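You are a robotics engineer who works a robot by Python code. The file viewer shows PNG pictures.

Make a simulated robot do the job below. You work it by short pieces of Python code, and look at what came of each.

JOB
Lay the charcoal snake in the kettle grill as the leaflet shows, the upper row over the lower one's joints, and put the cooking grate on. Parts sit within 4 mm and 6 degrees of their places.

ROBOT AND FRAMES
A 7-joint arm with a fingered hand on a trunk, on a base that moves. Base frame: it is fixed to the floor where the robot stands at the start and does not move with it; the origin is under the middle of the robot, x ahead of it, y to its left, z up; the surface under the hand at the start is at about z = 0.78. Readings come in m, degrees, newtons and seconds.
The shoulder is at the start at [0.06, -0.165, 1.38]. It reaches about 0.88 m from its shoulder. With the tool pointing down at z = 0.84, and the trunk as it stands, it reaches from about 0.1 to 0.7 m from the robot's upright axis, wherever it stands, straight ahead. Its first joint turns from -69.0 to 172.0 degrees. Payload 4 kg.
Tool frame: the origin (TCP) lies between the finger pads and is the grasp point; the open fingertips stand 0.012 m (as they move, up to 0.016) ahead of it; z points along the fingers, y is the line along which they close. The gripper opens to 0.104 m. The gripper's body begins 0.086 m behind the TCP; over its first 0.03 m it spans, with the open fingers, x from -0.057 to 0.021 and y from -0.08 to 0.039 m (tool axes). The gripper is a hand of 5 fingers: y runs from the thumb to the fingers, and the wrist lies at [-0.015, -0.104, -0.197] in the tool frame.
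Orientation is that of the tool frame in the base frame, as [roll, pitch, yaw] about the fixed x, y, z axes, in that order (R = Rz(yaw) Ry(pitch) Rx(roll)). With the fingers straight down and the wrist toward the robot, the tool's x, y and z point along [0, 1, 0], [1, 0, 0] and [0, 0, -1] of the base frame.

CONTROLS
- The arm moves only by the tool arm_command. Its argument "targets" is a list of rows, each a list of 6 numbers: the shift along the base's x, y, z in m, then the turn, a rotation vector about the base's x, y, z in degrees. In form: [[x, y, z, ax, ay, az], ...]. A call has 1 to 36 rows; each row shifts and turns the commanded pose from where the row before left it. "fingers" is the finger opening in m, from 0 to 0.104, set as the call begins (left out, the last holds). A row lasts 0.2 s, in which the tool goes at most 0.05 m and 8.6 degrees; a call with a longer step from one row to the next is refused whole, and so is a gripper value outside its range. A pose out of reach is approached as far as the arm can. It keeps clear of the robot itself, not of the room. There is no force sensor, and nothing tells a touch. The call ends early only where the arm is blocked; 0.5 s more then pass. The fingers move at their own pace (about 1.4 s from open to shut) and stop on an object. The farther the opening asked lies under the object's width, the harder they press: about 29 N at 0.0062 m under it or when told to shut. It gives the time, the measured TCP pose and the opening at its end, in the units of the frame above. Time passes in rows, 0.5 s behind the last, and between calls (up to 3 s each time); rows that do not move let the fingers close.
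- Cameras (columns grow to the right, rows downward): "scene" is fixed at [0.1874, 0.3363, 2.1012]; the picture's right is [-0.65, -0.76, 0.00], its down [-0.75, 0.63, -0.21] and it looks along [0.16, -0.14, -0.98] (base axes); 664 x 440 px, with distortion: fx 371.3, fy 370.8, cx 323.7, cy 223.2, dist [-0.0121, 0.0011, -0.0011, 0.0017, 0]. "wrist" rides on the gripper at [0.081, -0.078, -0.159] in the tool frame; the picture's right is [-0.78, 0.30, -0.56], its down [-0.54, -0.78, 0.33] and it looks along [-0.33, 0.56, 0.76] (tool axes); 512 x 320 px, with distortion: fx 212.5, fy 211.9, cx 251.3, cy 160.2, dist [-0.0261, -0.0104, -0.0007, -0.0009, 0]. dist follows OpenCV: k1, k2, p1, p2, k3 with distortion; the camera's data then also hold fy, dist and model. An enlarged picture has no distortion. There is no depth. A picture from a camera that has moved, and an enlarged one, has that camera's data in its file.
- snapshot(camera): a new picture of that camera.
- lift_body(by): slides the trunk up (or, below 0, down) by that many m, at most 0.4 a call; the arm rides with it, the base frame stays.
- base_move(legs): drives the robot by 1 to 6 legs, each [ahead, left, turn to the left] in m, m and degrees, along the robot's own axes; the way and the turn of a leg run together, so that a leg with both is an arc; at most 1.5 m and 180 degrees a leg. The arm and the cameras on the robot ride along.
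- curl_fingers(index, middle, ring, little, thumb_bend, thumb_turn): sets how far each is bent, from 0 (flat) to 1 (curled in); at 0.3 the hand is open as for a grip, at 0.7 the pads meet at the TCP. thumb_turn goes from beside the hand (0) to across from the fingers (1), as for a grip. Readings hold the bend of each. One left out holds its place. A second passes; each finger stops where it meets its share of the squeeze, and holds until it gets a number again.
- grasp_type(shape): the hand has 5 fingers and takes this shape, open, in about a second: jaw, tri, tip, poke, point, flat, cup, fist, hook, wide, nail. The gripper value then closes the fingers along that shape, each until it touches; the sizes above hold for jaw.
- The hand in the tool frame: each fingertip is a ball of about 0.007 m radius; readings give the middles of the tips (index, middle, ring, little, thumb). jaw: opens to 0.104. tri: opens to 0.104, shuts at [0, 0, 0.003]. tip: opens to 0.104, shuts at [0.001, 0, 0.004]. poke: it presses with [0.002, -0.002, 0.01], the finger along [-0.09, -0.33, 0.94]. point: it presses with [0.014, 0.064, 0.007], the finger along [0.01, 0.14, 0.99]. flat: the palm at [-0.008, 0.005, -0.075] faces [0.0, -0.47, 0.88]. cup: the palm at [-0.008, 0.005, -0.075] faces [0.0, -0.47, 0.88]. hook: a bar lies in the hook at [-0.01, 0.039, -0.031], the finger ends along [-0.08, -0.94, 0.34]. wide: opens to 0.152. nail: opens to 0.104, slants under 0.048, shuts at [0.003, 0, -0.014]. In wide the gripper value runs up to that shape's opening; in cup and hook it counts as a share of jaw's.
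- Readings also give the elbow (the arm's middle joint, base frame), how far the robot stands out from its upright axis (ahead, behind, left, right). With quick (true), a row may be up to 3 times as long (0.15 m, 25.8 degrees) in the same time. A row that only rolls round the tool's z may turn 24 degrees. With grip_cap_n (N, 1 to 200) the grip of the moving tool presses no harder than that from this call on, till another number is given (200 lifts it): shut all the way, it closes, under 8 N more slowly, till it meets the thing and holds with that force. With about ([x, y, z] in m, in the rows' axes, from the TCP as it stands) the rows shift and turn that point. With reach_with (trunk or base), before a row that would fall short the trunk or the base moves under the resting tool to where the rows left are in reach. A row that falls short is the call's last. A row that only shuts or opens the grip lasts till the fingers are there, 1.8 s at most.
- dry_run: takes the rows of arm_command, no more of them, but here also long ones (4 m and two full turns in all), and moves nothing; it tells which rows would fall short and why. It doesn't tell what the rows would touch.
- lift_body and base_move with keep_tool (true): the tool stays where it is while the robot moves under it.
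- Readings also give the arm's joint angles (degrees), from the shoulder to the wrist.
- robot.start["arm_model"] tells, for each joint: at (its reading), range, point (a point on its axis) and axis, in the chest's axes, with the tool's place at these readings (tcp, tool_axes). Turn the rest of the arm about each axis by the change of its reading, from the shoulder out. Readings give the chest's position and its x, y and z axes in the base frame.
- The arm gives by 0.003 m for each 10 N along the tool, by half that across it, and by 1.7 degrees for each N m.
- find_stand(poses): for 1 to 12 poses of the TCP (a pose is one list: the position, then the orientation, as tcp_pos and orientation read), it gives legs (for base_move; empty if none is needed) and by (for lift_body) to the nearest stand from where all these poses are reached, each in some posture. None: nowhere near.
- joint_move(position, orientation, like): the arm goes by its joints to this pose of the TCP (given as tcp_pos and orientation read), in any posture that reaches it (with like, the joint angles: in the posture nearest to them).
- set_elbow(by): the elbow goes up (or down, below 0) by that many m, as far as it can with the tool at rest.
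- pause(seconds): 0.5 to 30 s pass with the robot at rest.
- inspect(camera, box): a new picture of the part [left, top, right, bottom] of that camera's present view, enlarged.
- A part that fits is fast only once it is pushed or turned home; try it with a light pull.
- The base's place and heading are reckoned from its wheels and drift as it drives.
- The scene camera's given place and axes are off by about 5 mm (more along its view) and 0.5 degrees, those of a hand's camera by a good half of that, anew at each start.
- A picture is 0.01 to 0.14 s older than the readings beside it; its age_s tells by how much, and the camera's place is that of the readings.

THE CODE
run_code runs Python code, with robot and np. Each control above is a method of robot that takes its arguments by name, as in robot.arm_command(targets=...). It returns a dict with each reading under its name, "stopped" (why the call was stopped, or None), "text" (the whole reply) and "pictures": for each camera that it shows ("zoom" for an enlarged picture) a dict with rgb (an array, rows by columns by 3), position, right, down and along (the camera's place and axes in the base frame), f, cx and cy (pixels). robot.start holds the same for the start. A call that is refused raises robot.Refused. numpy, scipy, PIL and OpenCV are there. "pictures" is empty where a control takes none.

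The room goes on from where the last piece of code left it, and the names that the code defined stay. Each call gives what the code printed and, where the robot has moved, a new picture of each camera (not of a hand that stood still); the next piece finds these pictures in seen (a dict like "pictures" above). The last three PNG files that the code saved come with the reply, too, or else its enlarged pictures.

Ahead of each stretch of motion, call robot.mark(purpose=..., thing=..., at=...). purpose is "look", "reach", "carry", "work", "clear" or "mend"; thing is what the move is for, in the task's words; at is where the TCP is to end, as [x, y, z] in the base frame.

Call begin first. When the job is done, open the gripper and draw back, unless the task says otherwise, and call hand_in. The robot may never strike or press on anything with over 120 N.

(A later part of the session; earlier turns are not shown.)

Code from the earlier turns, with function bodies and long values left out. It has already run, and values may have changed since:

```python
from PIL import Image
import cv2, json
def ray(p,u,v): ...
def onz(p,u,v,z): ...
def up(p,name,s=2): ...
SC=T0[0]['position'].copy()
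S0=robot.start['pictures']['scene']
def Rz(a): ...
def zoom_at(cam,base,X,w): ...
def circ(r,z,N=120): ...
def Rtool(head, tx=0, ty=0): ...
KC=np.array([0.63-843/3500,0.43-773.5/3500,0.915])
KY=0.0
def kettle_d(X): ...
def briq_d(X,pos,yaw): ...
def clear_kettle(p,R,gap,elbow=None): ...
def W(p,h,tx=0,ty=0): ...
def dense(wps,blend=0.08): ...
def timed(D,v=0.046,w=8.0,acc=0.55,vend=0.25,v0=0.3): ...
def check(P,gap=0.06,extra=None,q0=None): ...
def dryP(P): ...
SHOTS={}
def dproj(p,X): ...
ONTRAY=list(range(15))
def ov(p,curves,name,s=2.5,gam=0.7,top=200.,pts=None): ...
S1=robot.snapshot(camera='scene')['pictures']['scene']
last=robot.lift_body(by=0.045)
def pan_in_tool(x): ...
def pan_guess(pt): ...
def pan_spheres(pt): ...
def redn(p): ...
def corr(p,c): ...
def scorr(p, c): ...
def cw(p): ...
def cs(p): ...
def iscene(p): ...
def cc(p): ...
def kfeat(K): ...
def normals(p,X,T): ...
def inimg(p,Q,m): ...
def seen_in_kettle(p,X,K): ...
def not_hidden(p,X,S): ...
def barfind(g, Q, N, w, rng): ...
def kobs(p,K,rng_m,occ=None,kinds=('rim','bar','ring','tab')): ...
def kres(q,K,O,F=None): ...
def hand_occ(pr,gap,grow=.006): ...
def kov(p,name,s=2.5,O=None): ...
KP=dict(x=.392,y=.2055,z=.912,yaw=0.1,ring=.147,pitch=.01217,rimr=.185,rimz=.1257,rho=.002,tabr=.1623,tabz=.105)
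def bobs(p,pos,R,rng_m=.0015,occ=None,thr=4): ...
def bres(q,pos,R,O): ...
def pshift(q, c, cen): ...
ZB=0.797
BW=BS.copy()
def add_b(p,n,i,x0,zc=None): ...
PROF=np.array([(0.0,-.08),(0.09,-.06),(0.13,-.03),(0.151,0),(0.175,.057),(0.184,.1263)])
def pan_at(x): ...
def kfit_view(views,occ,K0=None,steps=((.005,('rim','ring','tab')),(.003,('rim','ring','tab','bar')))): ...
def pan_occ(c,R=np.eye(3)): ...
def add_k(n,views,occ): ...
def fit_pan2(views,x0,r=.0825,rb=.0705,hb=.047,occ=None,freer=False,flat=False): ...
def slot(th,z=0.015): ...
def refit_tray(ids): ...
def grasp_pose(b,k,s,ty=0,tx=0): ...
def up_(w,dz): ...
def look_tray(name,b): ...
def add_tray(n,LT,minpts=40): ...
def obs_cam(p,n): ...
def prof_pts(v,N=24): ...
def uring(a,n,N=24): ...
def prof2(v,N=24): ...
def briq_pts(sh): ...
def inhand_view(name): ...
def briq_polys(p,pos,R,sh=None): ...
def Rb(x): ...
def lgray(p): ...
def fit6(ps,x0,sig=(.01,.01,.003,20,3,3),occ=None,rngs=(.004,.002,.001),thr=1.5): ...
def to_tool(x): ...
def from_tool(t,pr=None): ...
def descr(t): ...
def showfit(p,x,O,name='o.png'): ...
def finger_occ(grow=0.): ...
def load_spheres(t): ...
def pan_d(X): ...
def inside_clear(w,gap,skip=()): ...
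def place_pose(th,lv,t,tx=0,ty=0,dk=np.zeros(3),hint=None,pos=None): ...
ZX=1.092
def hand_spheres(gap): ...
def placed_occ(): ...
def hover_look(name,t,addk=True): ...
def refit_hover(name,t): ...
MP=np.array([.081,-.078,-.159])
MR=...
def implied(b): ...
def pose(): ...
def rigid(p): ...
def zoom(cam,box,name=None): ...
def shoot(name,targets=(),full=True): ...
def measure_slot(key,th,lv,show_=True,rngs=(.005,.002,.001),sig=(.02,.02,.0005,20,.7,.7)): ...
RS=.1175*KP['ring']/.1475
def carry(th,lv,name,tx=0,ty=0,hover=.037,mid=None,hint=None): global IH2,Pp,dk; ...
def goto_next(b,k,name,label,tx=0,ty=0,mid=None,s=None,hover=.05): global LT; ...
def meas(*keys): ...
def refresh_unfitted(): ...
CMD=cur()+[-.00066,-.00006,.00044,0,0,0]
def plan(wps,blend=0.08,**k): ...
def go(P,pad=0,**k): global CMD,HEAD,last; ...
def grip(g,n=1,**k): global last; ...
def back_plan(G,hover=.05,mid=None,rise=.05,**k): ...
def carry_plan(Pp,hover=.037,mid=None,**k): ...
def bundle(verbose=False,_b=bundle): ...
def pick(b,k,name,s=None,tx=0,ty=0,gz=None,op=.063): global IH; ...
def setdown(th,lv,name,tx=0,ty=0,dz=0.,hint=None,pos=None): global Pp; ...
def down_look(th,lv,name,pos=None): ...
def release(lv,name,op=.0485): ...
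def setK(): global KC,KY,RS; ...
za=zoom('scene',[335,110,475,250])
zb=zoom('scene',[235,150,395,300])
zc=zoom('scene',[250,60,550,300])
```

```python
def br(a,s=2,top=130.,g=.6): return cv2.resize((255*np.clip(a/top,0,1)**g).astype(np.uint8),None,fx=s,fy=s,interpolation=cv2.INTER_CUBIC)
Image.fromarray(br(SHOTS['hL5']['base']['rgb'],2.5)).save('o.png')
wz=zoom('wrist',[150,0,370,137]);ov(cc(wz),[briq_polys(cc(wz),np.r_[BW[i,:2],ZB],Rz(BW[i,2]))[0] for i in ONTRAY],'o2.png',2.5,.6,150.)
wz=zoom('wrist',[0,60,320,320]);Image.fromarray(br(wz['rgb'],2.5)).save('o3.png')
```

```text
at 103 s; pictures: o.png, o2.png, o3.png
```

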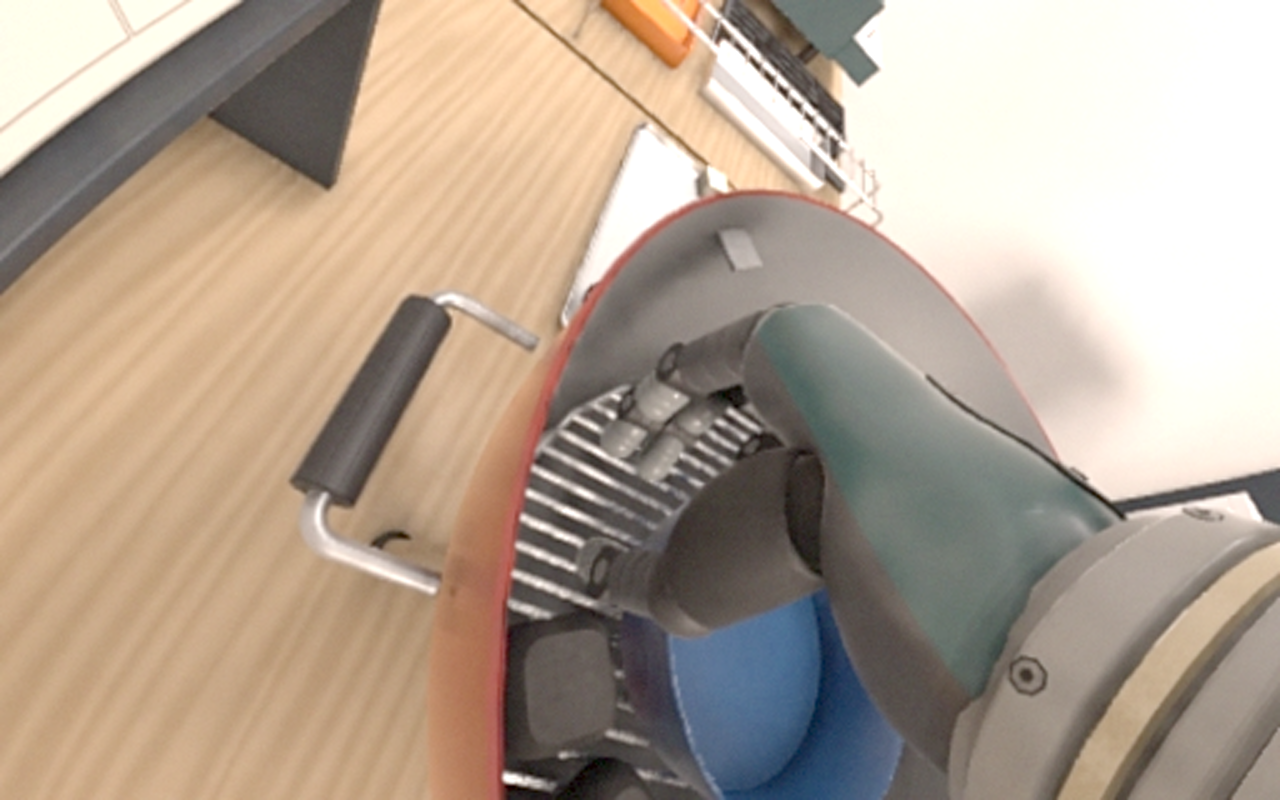

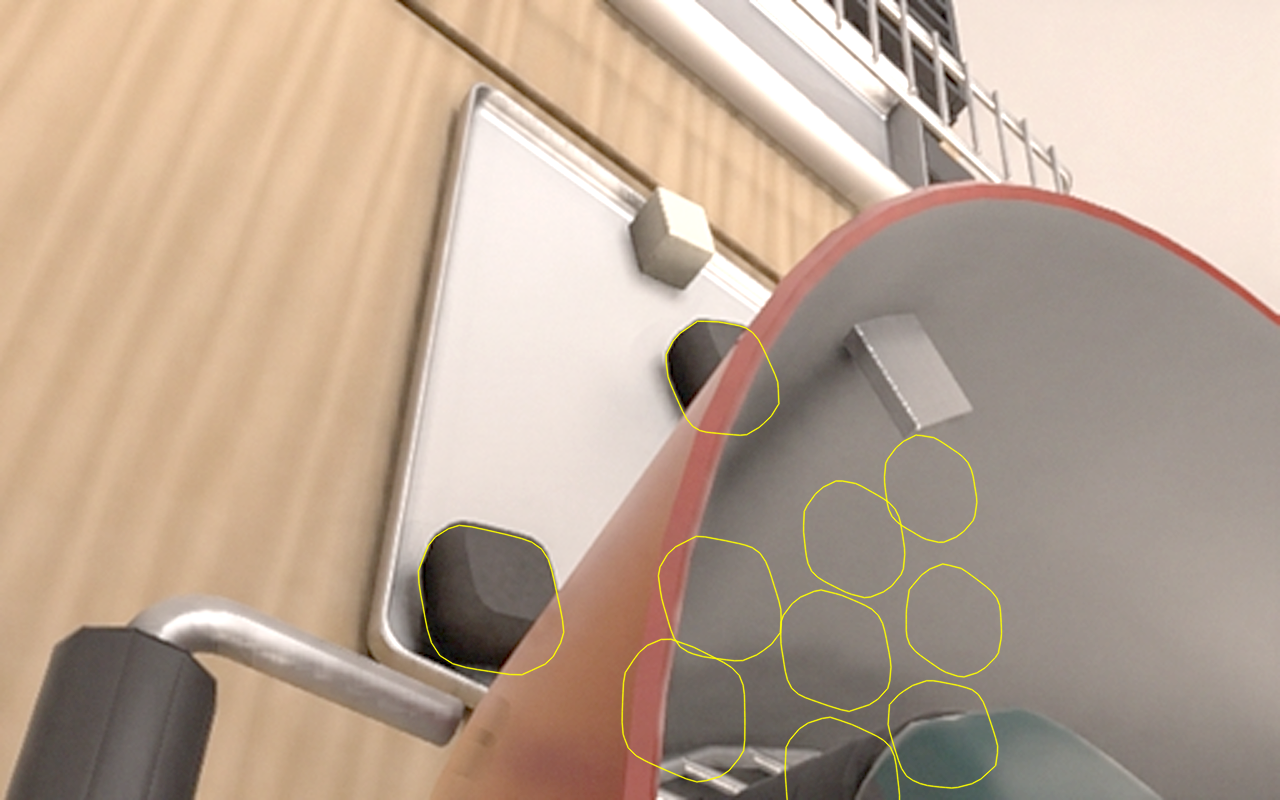

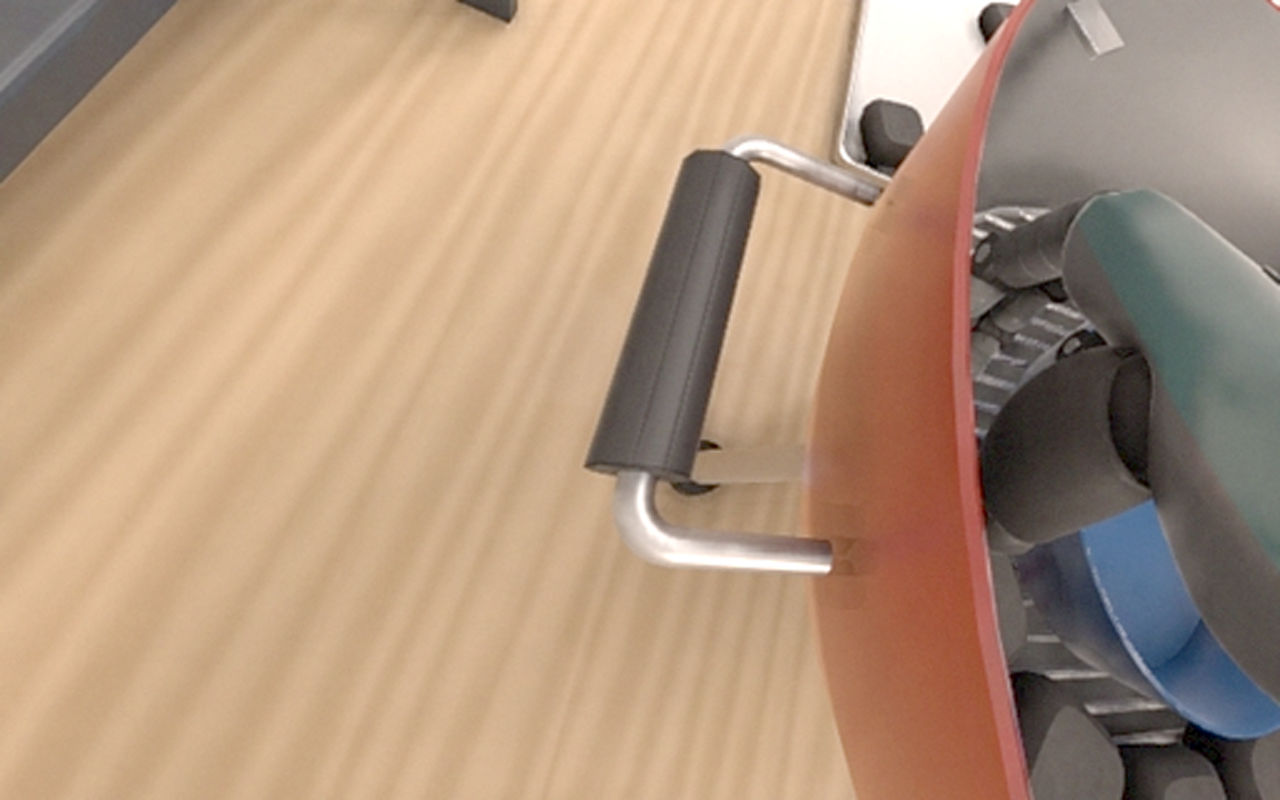

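```python
G=grasp_pose(10,-1,.007);P=back_plan(G,hover=.16,mid=[.40,-.10]);r=dryP(P);print(len(P),check(P,.03),r)
c=CMD
wp=[up_(c,.1),np.r_[c[:2]+[-.015,0],ZX+.01,-103,0,0],W([.41,-.10,ZX],-92),W([.34,-.21,.99],-88)]
P=plan(wp,blend=.06);r=dryP(P);print(len(P),check(P,.03),r)
robot.mark(purpose='mend',thing='the briquette that fell',at=[.34,-.21,.99])
if r=='ok':
    go(P,pad=1)
    za=zoom('scene',[300,110,475,270]);up(za,'o.png',2)
    wz=zoom('wrist',[0,0,512,320]);ov(cc(wz),[briq_polys(cc(wz),np.r_[BW[i,:2],ZB],Rz(BW[i,2]))[0] for i in ONTRAY],'o2.png',2.5,.6,150.)
```

```text
17 (np.float64(0.0199), 0, 0) ok
16 (np.float64(0.0199), 0, 0) ok
t 106.2 pose [  0.3407  -0.2108   0.9904 -87.9347  -0.0515  -0.1411] gap 0.0277 q [ 103   74 -128  123 -125   96  -38] err [ 0.7 -0.8  0.4  0.1 -0.1 -0.1] 16 rows
at 106 s; pictures: scene, wrist, o.png, o2.png
```

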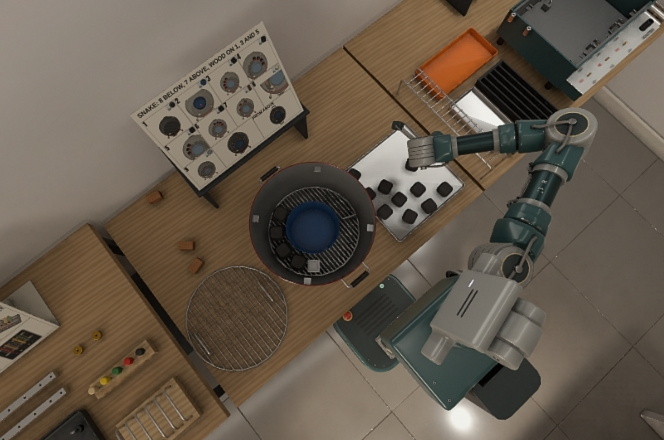

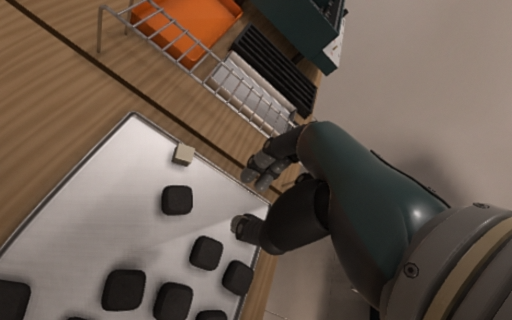

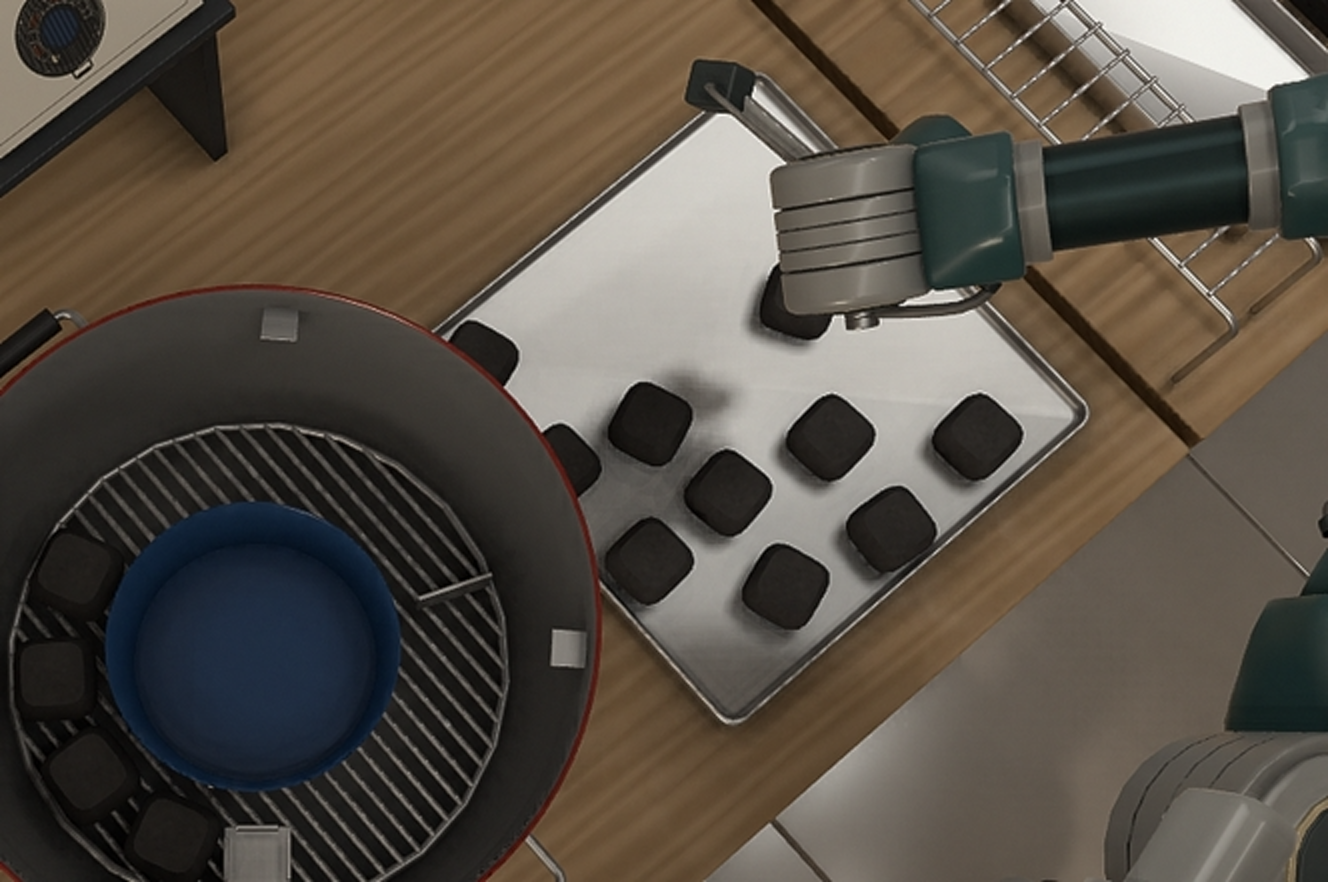

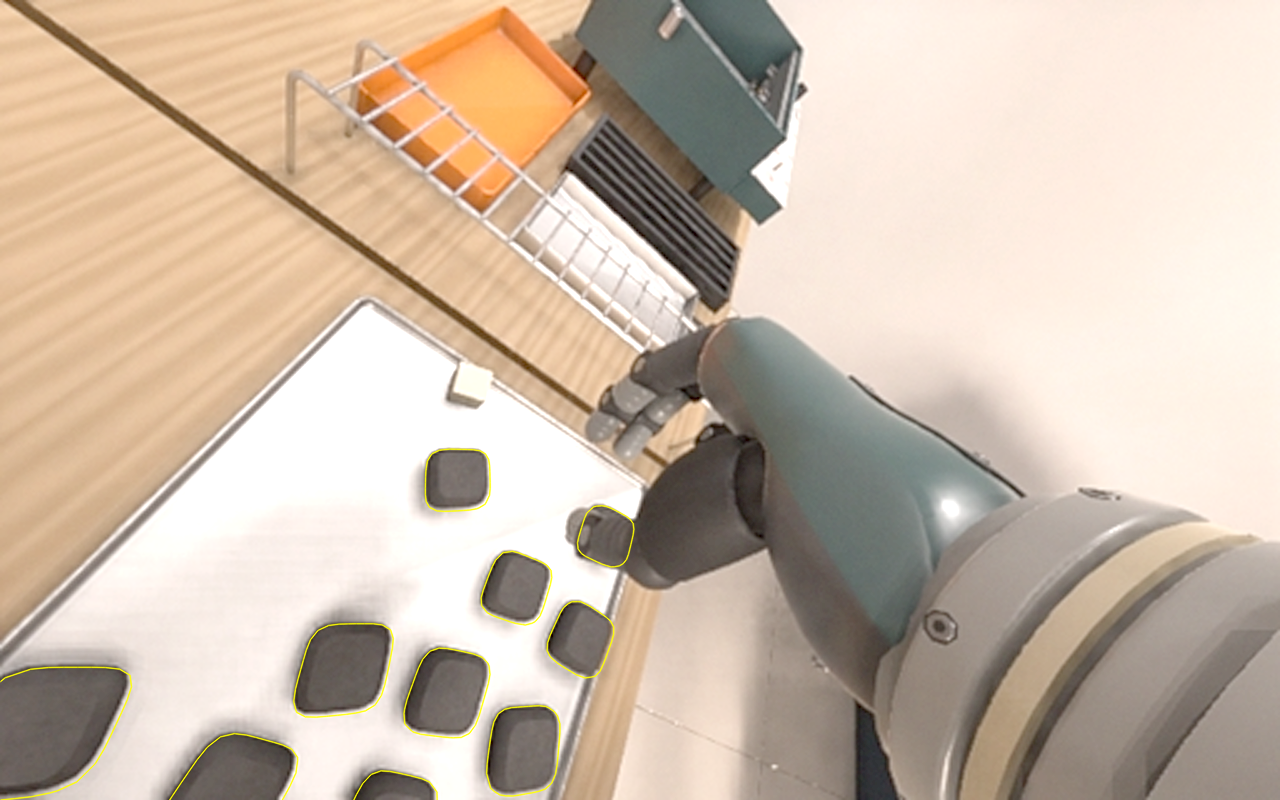

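```python
S2=robot.snapshot(camera='scene')['pictures']['scene']
a=S2['rgb'].astype(float).mean(2);b=S1['rgb'].astype(float).mean(2)
df=np.abs(a/np.median(a)-b/np.median(b))*np.median(a)
Image.fromarray(cv2.resize(np.clip(df*6,0,255).astype(np.uint8),None,fx=2,fy=2)).save('diff.png')
Image.fromarray(br(zoom('scene',[330,150,664,440])['rgb'],2,200.)).save('o.png')
meas('L1','L2','L3','L4')
```

```text
L1 radial -0.5 along(+ = toward the start) 1.1 z -0.3 yaw 0.7 tilt 0.1,0.3 res 0.08 n 74,60
L2 radial 1.2 along(+ = toward the start) 1.9 z -0.3 yaw 2.7 tilt 0.2,0.2 res 0.09 n 81,60
L3 radial 1.0 along(+ = toward the start) 2.6 z -0.4 yaw -1.3 tilt -0.0,0.1 res 0.09 n 84,60
L4 radial -0.3 along(+ = toward the start) 0.0 z -0.6 yaw -0.1 tilt 0.1,0.3 res 0.1 n 95,60
at 106 s; pictures: diff.png, o.png, slot.png
```

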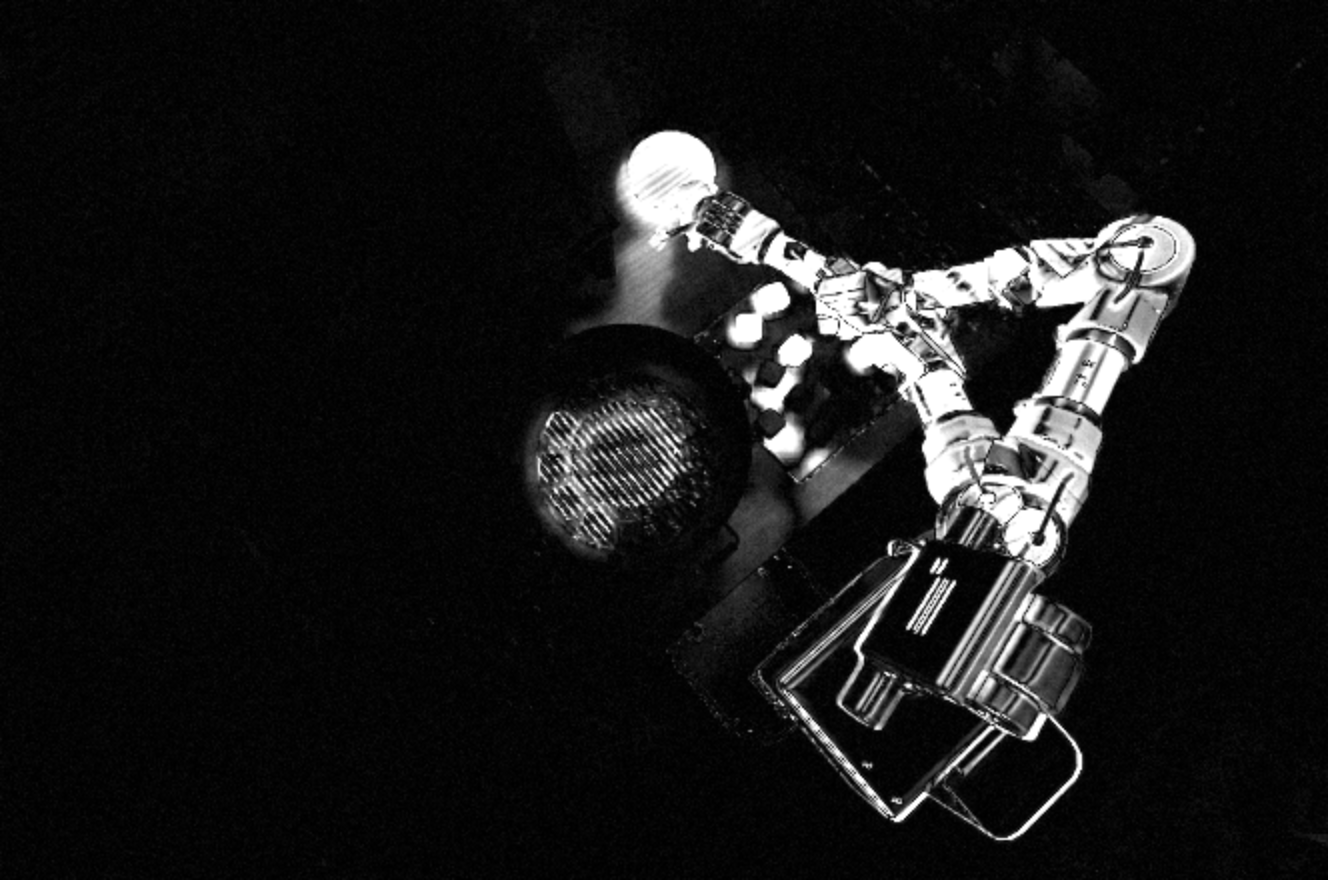

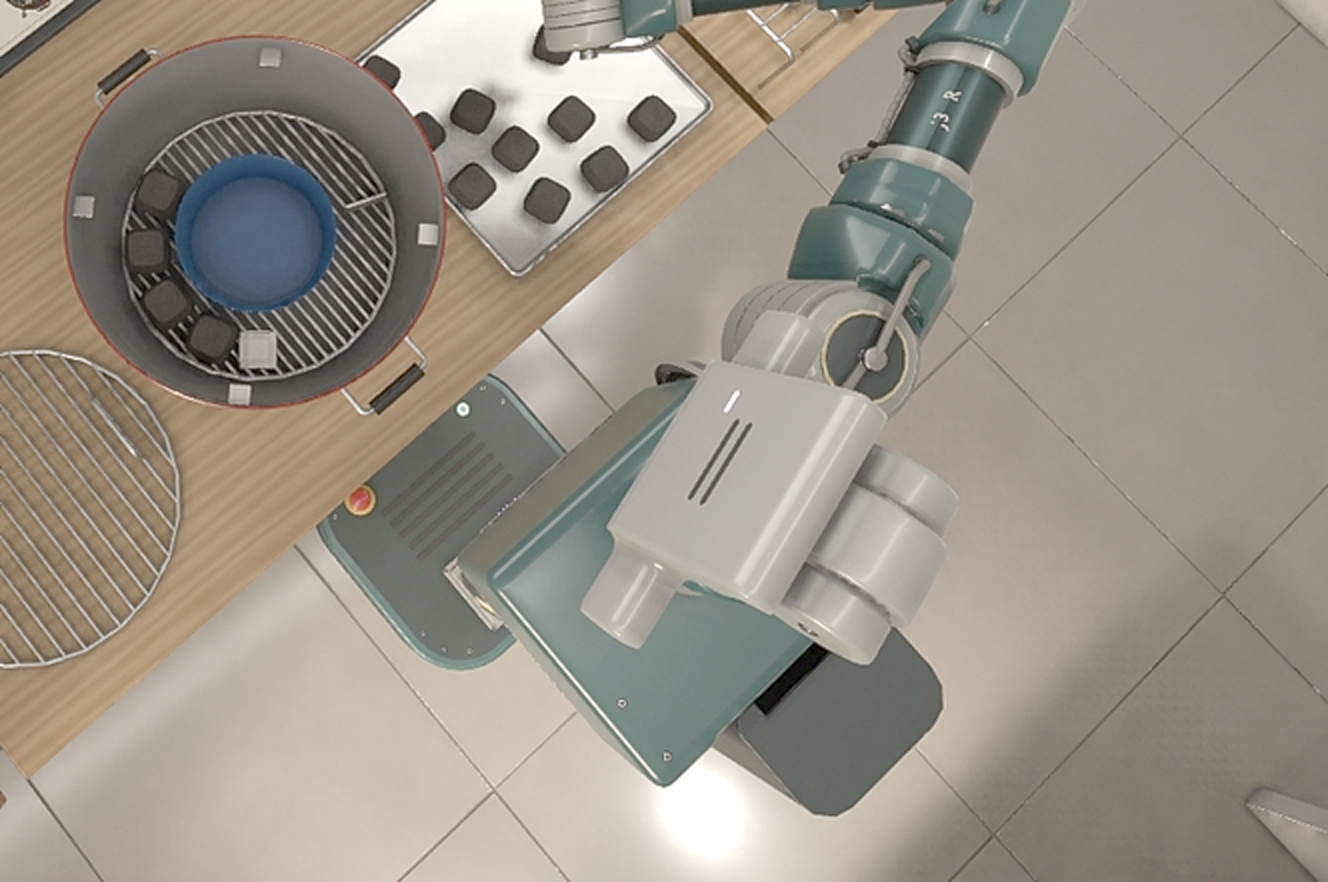

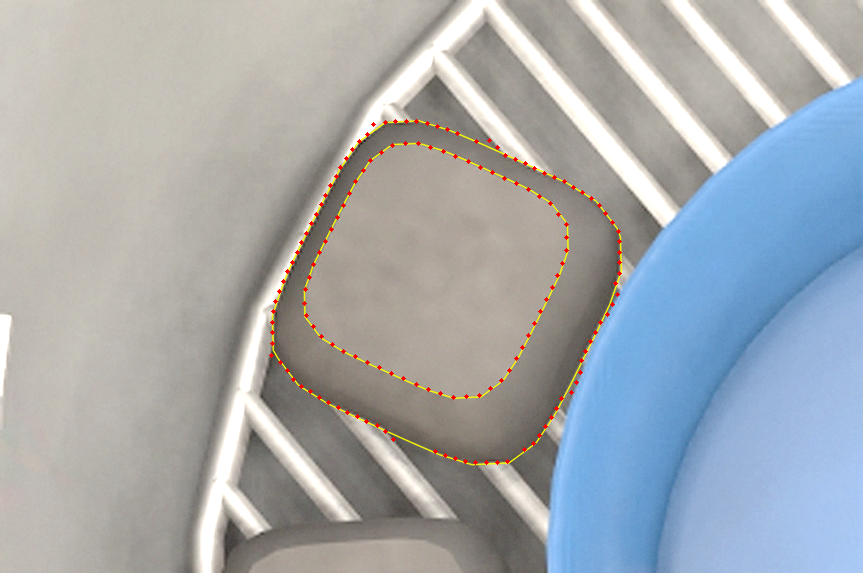

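```python
def kettle_blocks(o,X):
    t=np.linspace(0,1,60)[None,:,None];Y=o+(X[:,None,:]-o)*t-KC
    r=np.hypot(Y[...,0],Y[...,1]);z=Y[...,2]
    return ((z>PROF[0,1])&(z<PROF[-1,1])&(r<np.interp(z,PROF[:,1],PROF[:,0]))).any(1)
gx_,gy_=np.meshgrid(np.arange(.15,.72,.015),np.arange(-.1,.46,.015));GX=np.c_[gx_.ravel(),gy_.ravel(),np.full(gx_.size,.795)]
hid=kettle_blocks(SC,GX)
def wvis(p,R,X):
    b=dict(SHOTS['hL5']['base']);b['position']=p+R@MP;b['right'],b['down'],b['along']=(R@MR).T
    uv=dproj(b,X);ok=((X-b['position'])@b['along']>.03)&(uv[:,0]>3)&(uv[:,0]<509)&(uv[:,1]>3)&(uv[:,1]<317)
    return ok&~kettle_blocks(b['position'],X)&not_hidden(b,X,hand_occ((p,R),.05))
for n in ('hL5','dL5'): hid&=~wvis(*SHOTS[n]['pose'],GX)
print(hid.sum())
res_=[]
for hd in (0,20,40):
  for ty in (0,-15,15,25):
    for tx in (0,-20):
      for p in ([.365,-.10,.86],[.38,-.16,.88],[.33,-.14,.88],[.42,-.10,.86]):
        R=Rtool(hd,tx,ty);v=wvis(np.array(p),R,GX[hid]);res_.append((round(v.mean(),2),hd,tx,ty,p,round(clear_kettle(np.array(p),R,.05)[0],3)))
res_.sort(key=lambda r:-r[0])
for r in res_[:12]: print(r)
print([r for r in res_ if r[2]==0 and r[3]==0][:3]);print(Rtool(0,0,15)[:,2])
```

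```text
472
(np.float64(0.76), 40, -20, 15, [0.33, -0.14, 0.88], np.float64(0.157))
(np.float64(0.75), 40, -20, 25, [0.33, -0.14, 0.88], np.float64(0.163))
(np.float64(0.74), 40, -20, 25, [0.365, -0.1, 0.86], np.float64(0.132))
(np.float64(0.74), 40, -20, 25, [0.38, -0.16, 0.88], np.float64(0.181))
(np.float64(0.73), 40, -20, 15, [0.365, -0.1, 0.86], np.float64(0.125))
(np.float64(0.71), 40, -20, 0, [0.33, -0.14, 0.88], np.float64(0.149))
(np.float64(0.7), 40, -20, 15, [0.38, -0.16, 0.88], np.float64(0.175))
(np.float64(0.67), 40, 0, 25, [0.38, -0.16, 0.88], np.float64(0.172))
(np.float64(0.67), 40, 0, 25, [0.33, -0.14, 0.88], np.float64(0.153))
(np.float64(0.65), 20, 0, 25, [0.33, -0.14, 0.88], np.float64(0.166))
(np.float64(0.65), 40, 0, 15, [0.38, -0.16, 0.88], np.float64(0.167))
(np.float64(0.65), 40, 0, 15, [0.33, -0.14, 0.88], np.float64(0.149))
[(np.float64(0.49), 40, 0, 0, [0.365, -0.1, 0.86], np.float64(0.102)), (np.float64(0.48), 40, 0, 0, [0.33, -0.14, 0.88], np.float64(0.14)), (np.float64(0.42), 40, 0, 0, [0.42, -0.1, 0.86], np.float64(0.104))]
[ 0.      0.2588 -0.9659]
at 106 s; pictures: none, as the robot has not moved
```

```python
for w in (W([.36,-.125,.88],21,-10,22),W([.36,-.125,.88],21,0,22),W([.37,-.12,.88],15,0,20)):
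    P=plan([np.r_[.38,-.16,.95,(CMD[3:]+w[3:])/2],w],blend=.05);r=dryP(P);print(len(P),check(P,.05),r,wvis(w[:3],Rtool(*w[3:]),GX[hid]).mean())
    if r=='ok': break
if r=='ok':
    robot.mark(purpose='look',thing='the briquette that fell',at=list(w[:3]))
    go(P,pad=1,fingers=.05)
    wz=zoom('wrist',[0,0,320,260]);Image.fromarray(br(wz['rgb'],2.5)).save('o.png')
```

```text
17 (np.float64(0.0993), 64, 7) would fall short: row 14 (row 14: the arm can't take that pose from this posture; short by 0.003 m and 2.0 degrees; another posture of the arm reaches the last pose; with reach_with the robot looks for a place from which the rows are in reach)
fingertips at the last pose, as now bent (base frame): [[0.378, -0.109, 0.882], [0.385, -0.125, 0.877], [0.36, -0.172, 0.92], [0.363, -0.184, 0.922], [0.339 0.5423728813559322
17 (np.float64(0.1094), 64, 7) would fall short: row 14, 15, 16 (row 14: joint 7 at its end (1 is at the shoulder); short by 0.004 m and 3.0 degrees; another posture of the arm reaches the last pose; with reach_with the robot looks for a place from which the rows are in reach)
fingertips at the last pose, as now bent (base frame): [[0.377, -0.108, 0.879], [0.384, -0.124, 0.873], [0.369, -0.169, 0.922], [0.373, -0.181, 0.924], [ 0.5614406779661016
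16 (np.float64(0.1035), 64, 8) would fall short: row 15 (row 15: joint 7 at its end (1 is at the shoulder); short by 0.004 m and 3.0 degrees; another posture of the arm reaches the last pose; with reach_with the robot looks for a place from which the rows are in reach)
fingertips at the last pose, as now bent (base frame): [[0.389, -0.105, 0.878], [0.394, -0.121, 0.873], [0.374, -0.163, 0.923], [0.376, -0.176, 0.926], [0.348, - 0.4788135593220339
at 106 s; pictures: scene, wrist
```

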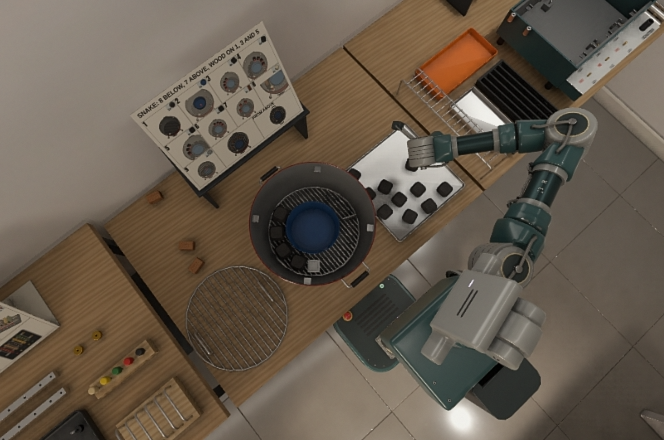

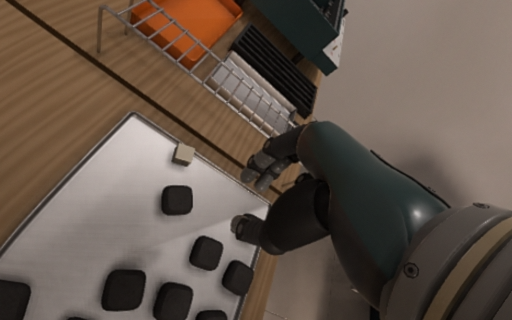

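```python
c_=[]
for hd in (-10,0,10,20):
  for ty in (10,20,30):
    for tx in (-10,0,10):
      for p in ([.35,-.07,.87],[.36,-.10,.87],[.32,-.07,.87]):
        R=Rtool(hd,tx,ty);c_.append((wvis(np.array(p),R,GX[hid]).mean(),W(p,hd,tx,ty)))
c_.sort(key=lambda r:-r[0])
for v,w in c_[:40]:
    P=plan([np.r_[.38,-.14,.94,(CMD[3:]+w[3:])/2],w],blend=.05);r=dryP(P)
    if r=='ok':
        ck=check(P,.05);print(v,w,ck)
        if ck[0]>.02: break
if r=='ok':
    robot.mark(purpose='look',thing='the briquette that fell',at=list(w[:3]))
    go(P,pad=1,fingers=.05)
    wz=zoom('wrist',[0,0,320,260]);Image.fromarray(br(wz['rgb'],2.5)).save('o.png')
```

```text
0.5783898305084746 [ 0.32 -0.07  0.87 20.    0.   20.  ] (np.float64(0.0844), 64, 9)
t 110.8 pose [ 0.3196 -0.0692  0.8687 20.0952  0.0985 20.13  ] gap 0.0475 q [  94   82 -142  116 -118    6 -147] err [-0.4  0.8 -1.3  0.1  0.1  0.1] 17 rows
at 111 s; pictures: scene, wrist, o.png
```

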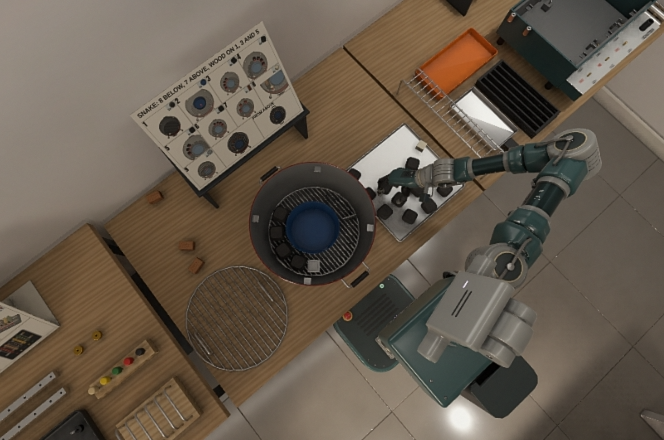

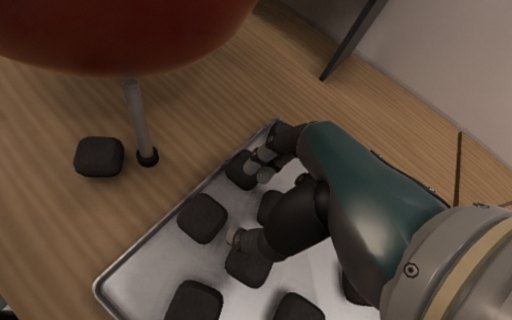

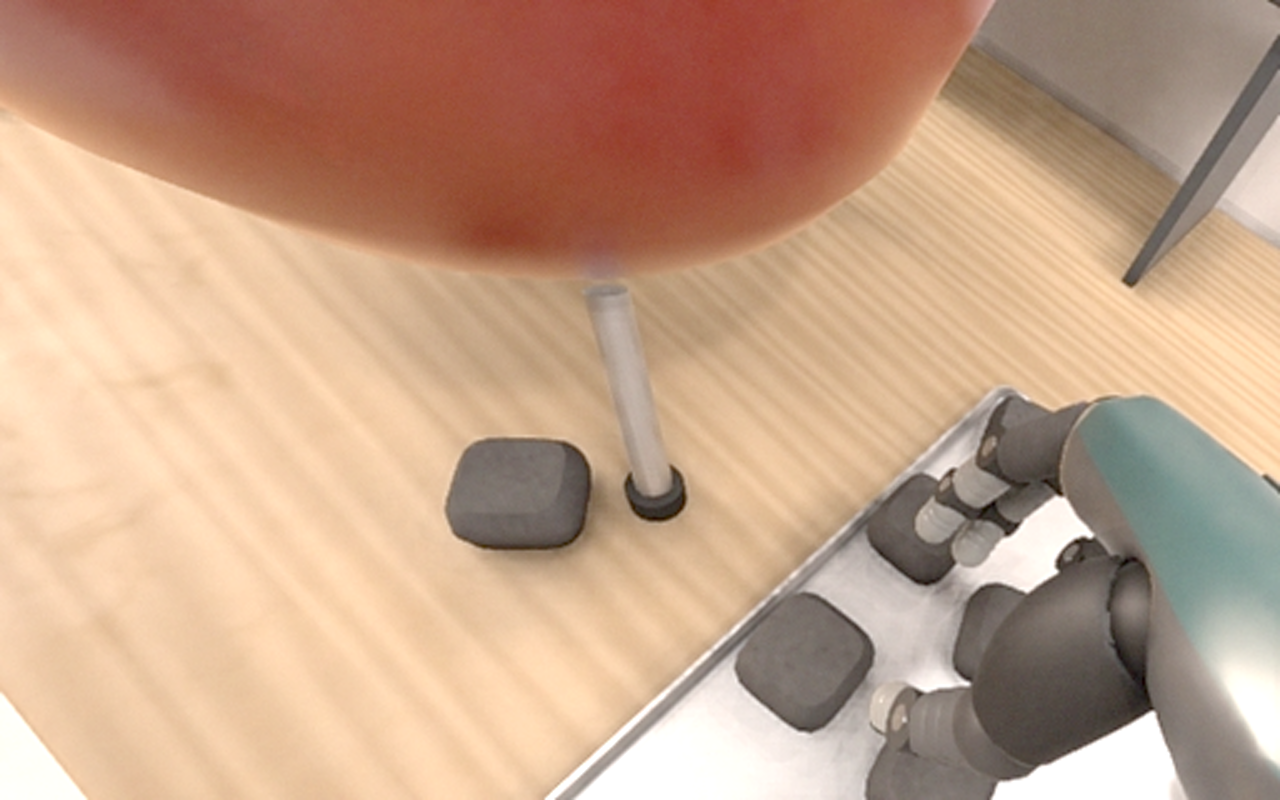

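```python
d=shoot('f1',[]);q=cc(wz)
def wz_on(u,v,z): return onz(q,(u+.5)/2.5-.5,(v+.5)/2.5-.5,z)
ZT=ZB-.01515-.0015
c0=wz_on(513,478,ZT+.03);print(c0,np.hypot(*(c0-KC)[:2]))
fz=zoom_at('wrist',d['base'],c0,120);best=None
for y0 in range(0,90,15):
    x,m,OO=fit6([fz],np.r_[c0[:2],ZT+.01515,y0,0,0],sig=(.02,.02,.002,40,1,1),rngs=(.008,.004,.002,.001))
    if best is None or m<best[1]: best=(x,m,OO)
x,m,OO=best;print(x,m,ZT+.01515);showfit(fz,x,OO[0]);FB=x.copy()
foot=wz_on(655,492,ZT+.006);print('foot',foot,np.hypot(*(foot-KC)[:2]),np.degrees(np.arctan2(*(foot-KC)[1::-1])),np.linalg.norm(wz_on(625,492,ZT+.006)-wz_on(686,492,ZT+.006))/2)
# leg top on the vertical plane through the foot and the centre
nrm=np.cross([0,0,1],foot-KC);dd_=ray(q,(607+.5)/2.5,(292+.5)/2.5);t_=(KC-q['position'])@nrm/(dd_@nrm);lt=q['position']+t_*dd_;print('leg top',lt,np.hypot(*(lt-KC)[:2]),lt[2]-KC[2])
ov(q,[circ(r_,z_)+KC for r_,z_ in PROF[1:]],'o2.png',2.5,.6,130.)
```

```text
[0.2687 0.0982 0.8133] 0.16540738044678982
[ 0.2695  0.1015  0.7955 45.7654  0.0152  0.1011] 0.04 0.7984627997309639
foot [0.3097 0.0703 0.7893] 0.1613295370726486 -120.11324352772866 0.013189529055318294
leg top [0.3423 0.1265 0.8508] 0.09641381837788267 -0.06682537781933473
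at 111 s; pictures: o.png, o2.png
```

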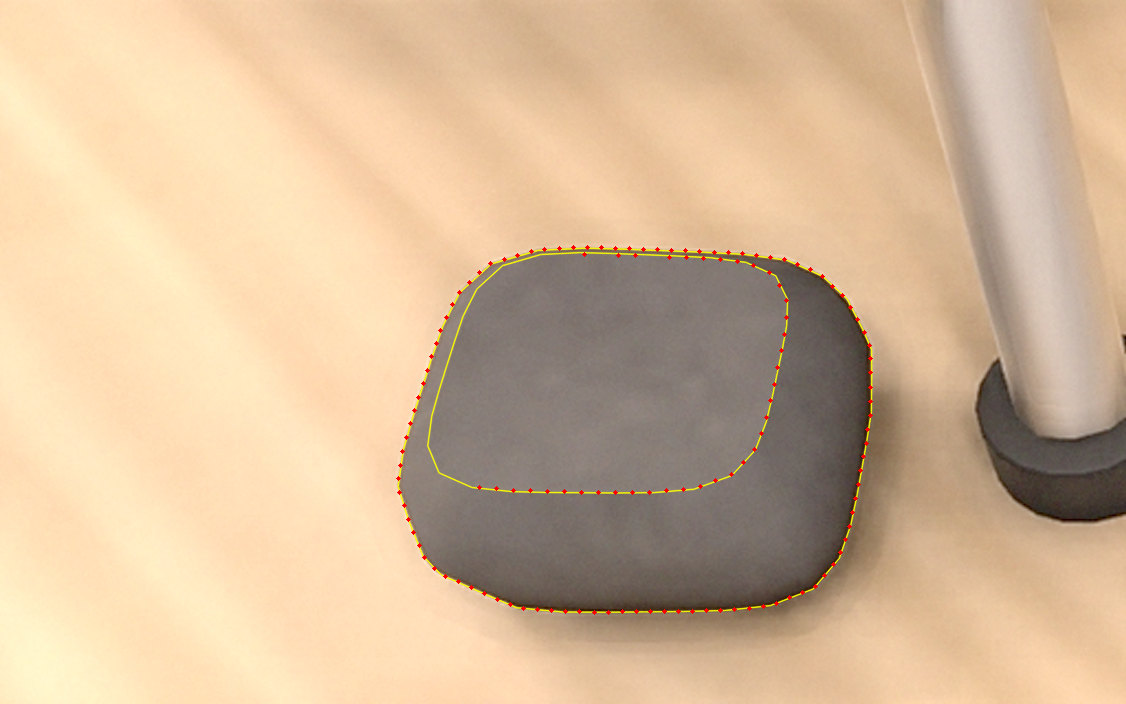

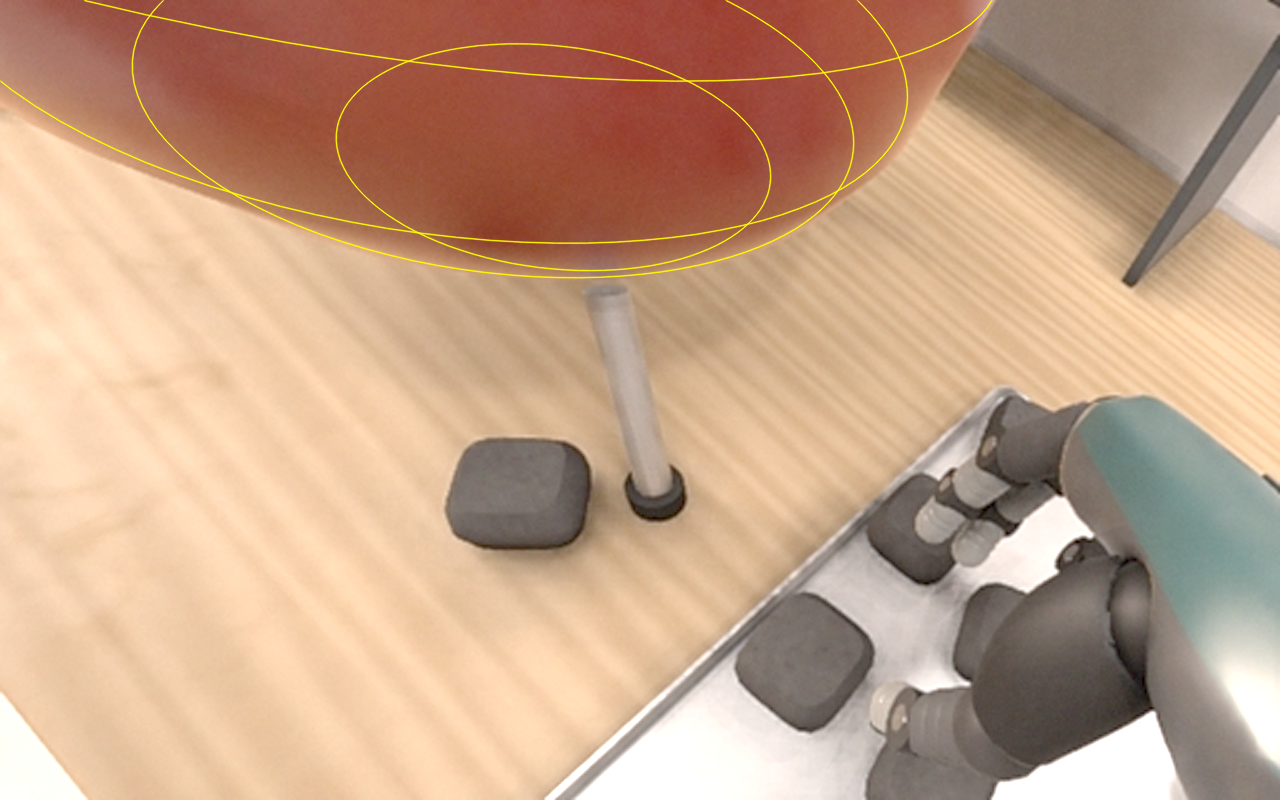

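```python
_kd=kettle_d
def segd3(X,a,b):
    t=np.clip((X-a)@(b-a)/((b-a)@(b-a)),0,1);return np.linalg.norm(X-a-t[:,None]*(b-a),axis=1)
def kettle_d(X):
    d=_kd(X)
    for a in (0,120,-120):
        f=KC+Rz(a)@[.1613,0,-.131];d=np.minimum(d,np.minimum(segd3(X,f,KC+Rz(a)@[.09,0,-.06])-.0075,np.linalg.norm(X-f,axis=1)-.0145))
    return d
PROF=np.array([(0.0,-.085),(0.092,-.064),(0.131,-.032),(0.151,0),(0.175,.057),(0.184,.1263)])
ZT=0.7815
def by_finger(fp,h,tx,gap=.104):
    R=Rtool(h,tx);return W(np.array(fp)-R@[0,gap/2+.007,.0035],h,tx)
def low_points(w,gap=.104):
    S=hand_spheres(gap);X=S[:,:3]@Rtool(*w[3:]).T+w[:3];return round((X[:,2]-S[:,3]).min()-ZT,4),round((briq_d(X,FB[:3],FB[3])-S[:,3]).min(),4),round(clear_kettle(w[:3],Rtool(*w[3:]),gap)[0],4)
for h in (45,36,28):
    dv=Rz(h)@[1,0,0];b0=np.r_[FB[:2],ZT]
    pre=by_finger(b0-dv*.03+[0,0,.075],h,-14);ins0=by_finger(b0+dv*.0+[0,0,.046],h,-15);ins=by_finger(b0+dv*.037+[0,0,.043],h,-15);low=by_finger(b0+dv*.038+[0,0,.0165],h,-2.5)
    out=low.copy();out[:3]-=dv*.045
    P=plan([W([.26,-.02,.88],(h+20)/2,-6,8),pre,ins0,ins],blend=.03,v=.025);P2=timed(dense([ins,low,out],.004),v=.012,w=4)
    print(h,[low_points(w) for w in (pre,ins0,ins,(ins+low)/2,low)],check(P,.104),dryP(np.vstack([P,P2[1:]]))[:200])
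```

```text
45 [(np.float64(0.0393), np.float64(0.0404), np.float64(0.047)), (np.float64(0.0083), np.float64(0.0098), np.float64(0.0348)), (np.float64(0.0053), np.float64(0.0163), np.float64(0.0104)), (np.float64(0.0048), np.float64(0.0093), np.float64(0.0118)), (np.float64(0.0043), np.float64(0.0068), np.float64(0.0076))] (np.float64(0.0104), 24, 11) ok
36 [(np.float64(0.0393), np.float64(0.0401), np.float64(0.0466)), (np.float64(0.0083), np.float64(0.0098), np.float64(0.0357)), (np.float64(0.0053), np.float64(0.0154), np.float64(0.0101)), (np.float64(0.0048), np.float64(0.0081), np.float64(0.0116)), (np.float64(0.0043), np.float64(0.0055), np.float64(0.0074))] (np.float64(0.0101), 15, 12) would fall short: row 9 (row 9: joint 5, 7 at its end (1 is at the shoulder); short by 0.024 m and 1.0 degrees; another posture of the arm reaches the last pose; with reach_with the robot looks for a 
28 [(np.float64(0.0393), np.float64(0.0399), np.float64(0.045)), (np.float64(0.0083), np.float64(0.0098), np.float64(0.0353)), (np.float64(0.0053), np.float64(0.0148), np.float64(0.0092)), (np.float64(0.0048), np.float64(0.007), np.float64(0.0092)), (np.float64(0.0043), np.float64(0.0042), np.float64(0.007))] (np.float64(0.0092), 19, 12) would fall short: row 8, 9 (row 8: joint 5, 7 at its end (1 is at the shoulder); short by 0.025 m and 3.0 degrees; another posture of the arm reaches the last pose; with reach_with the robot looks for
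at 111 s; pictures: scene, wrist
```

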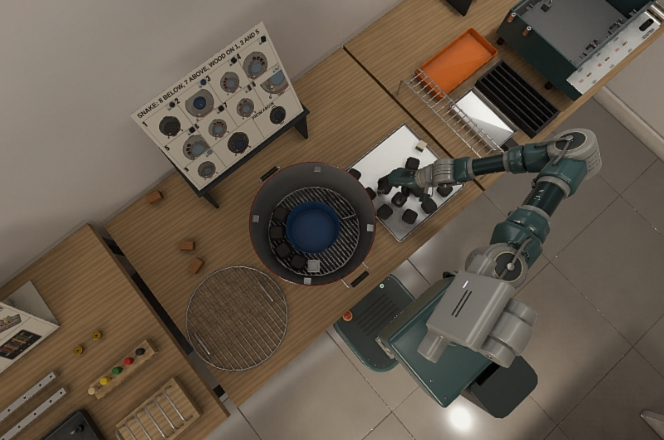

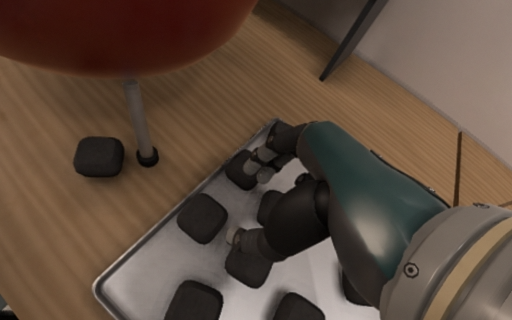

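```python
h=45;dv=Rz(h)@[1,0,0];b0=np.r_[FB[:2],ZT]
pre=by_finger(b0-dv*.02+[0,0,.066],h,-14)
P=plan([W([.26,-.02,.88],(h+20)/2,-6,8),pre],blend=.03,v=.025,w=5);r=dryP(P);print(check(P,.104),r)
robot.mark(purpose='mend',thing='the briquette that fell',at=list(by_finger(b0+dv*.036+[0,0,.0175],h,-3.5)[:3]))
if r=='ok':
    go(P,pad=1,fingers=.104);print(last['fingertips'],last['elbow'])
    d=shoot('f2',[('b',FB[:3],130)]);fz=d['z']['b']
    x,m,OO=fit6([fz],FB,sig=(.02,.02,.002,40,1,1),rngs=(.006,.003,.001),occ=hand_occ(pose(),.104,0));print(x,m);showfit(fz,x,OO[0])
    Image.fromarray(br(zoom_at('scene',S0,b0+[0,0,.1],130)['rgb'],2,170.)).save('o2.png')
```

```text
(np.float64(0.039), 14, 7) ok
t 116.1 pose [  0.2219   0.027    0.8518  45.1846 -10.7059   4.4673] gap 0.1027 q [  97   94 -148  145 -165   20 -137] err [  7.6 -19.3  15.1   0.2   3.3   4.5] 10 rows STOPPED stopped in row 10: the arm was blocked; the commanded pose is now the measured one
[[0.0085, 0.0539, 0.0034], [-0.0094, 0.0593, 0.0037], [-0.0244, -0.0069, -0.0552], [-0.0359, -0.0078, -0.062], [0.0, -0.0603, 0.0021]] [0.001, -0.3327, 1.1775]
[ 0.2698  0.1013  0.7962 45.7669 -0.0822  0.1341] 0.05
at 116 s; pictures: scene, wrist, o.png, o2.png
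```

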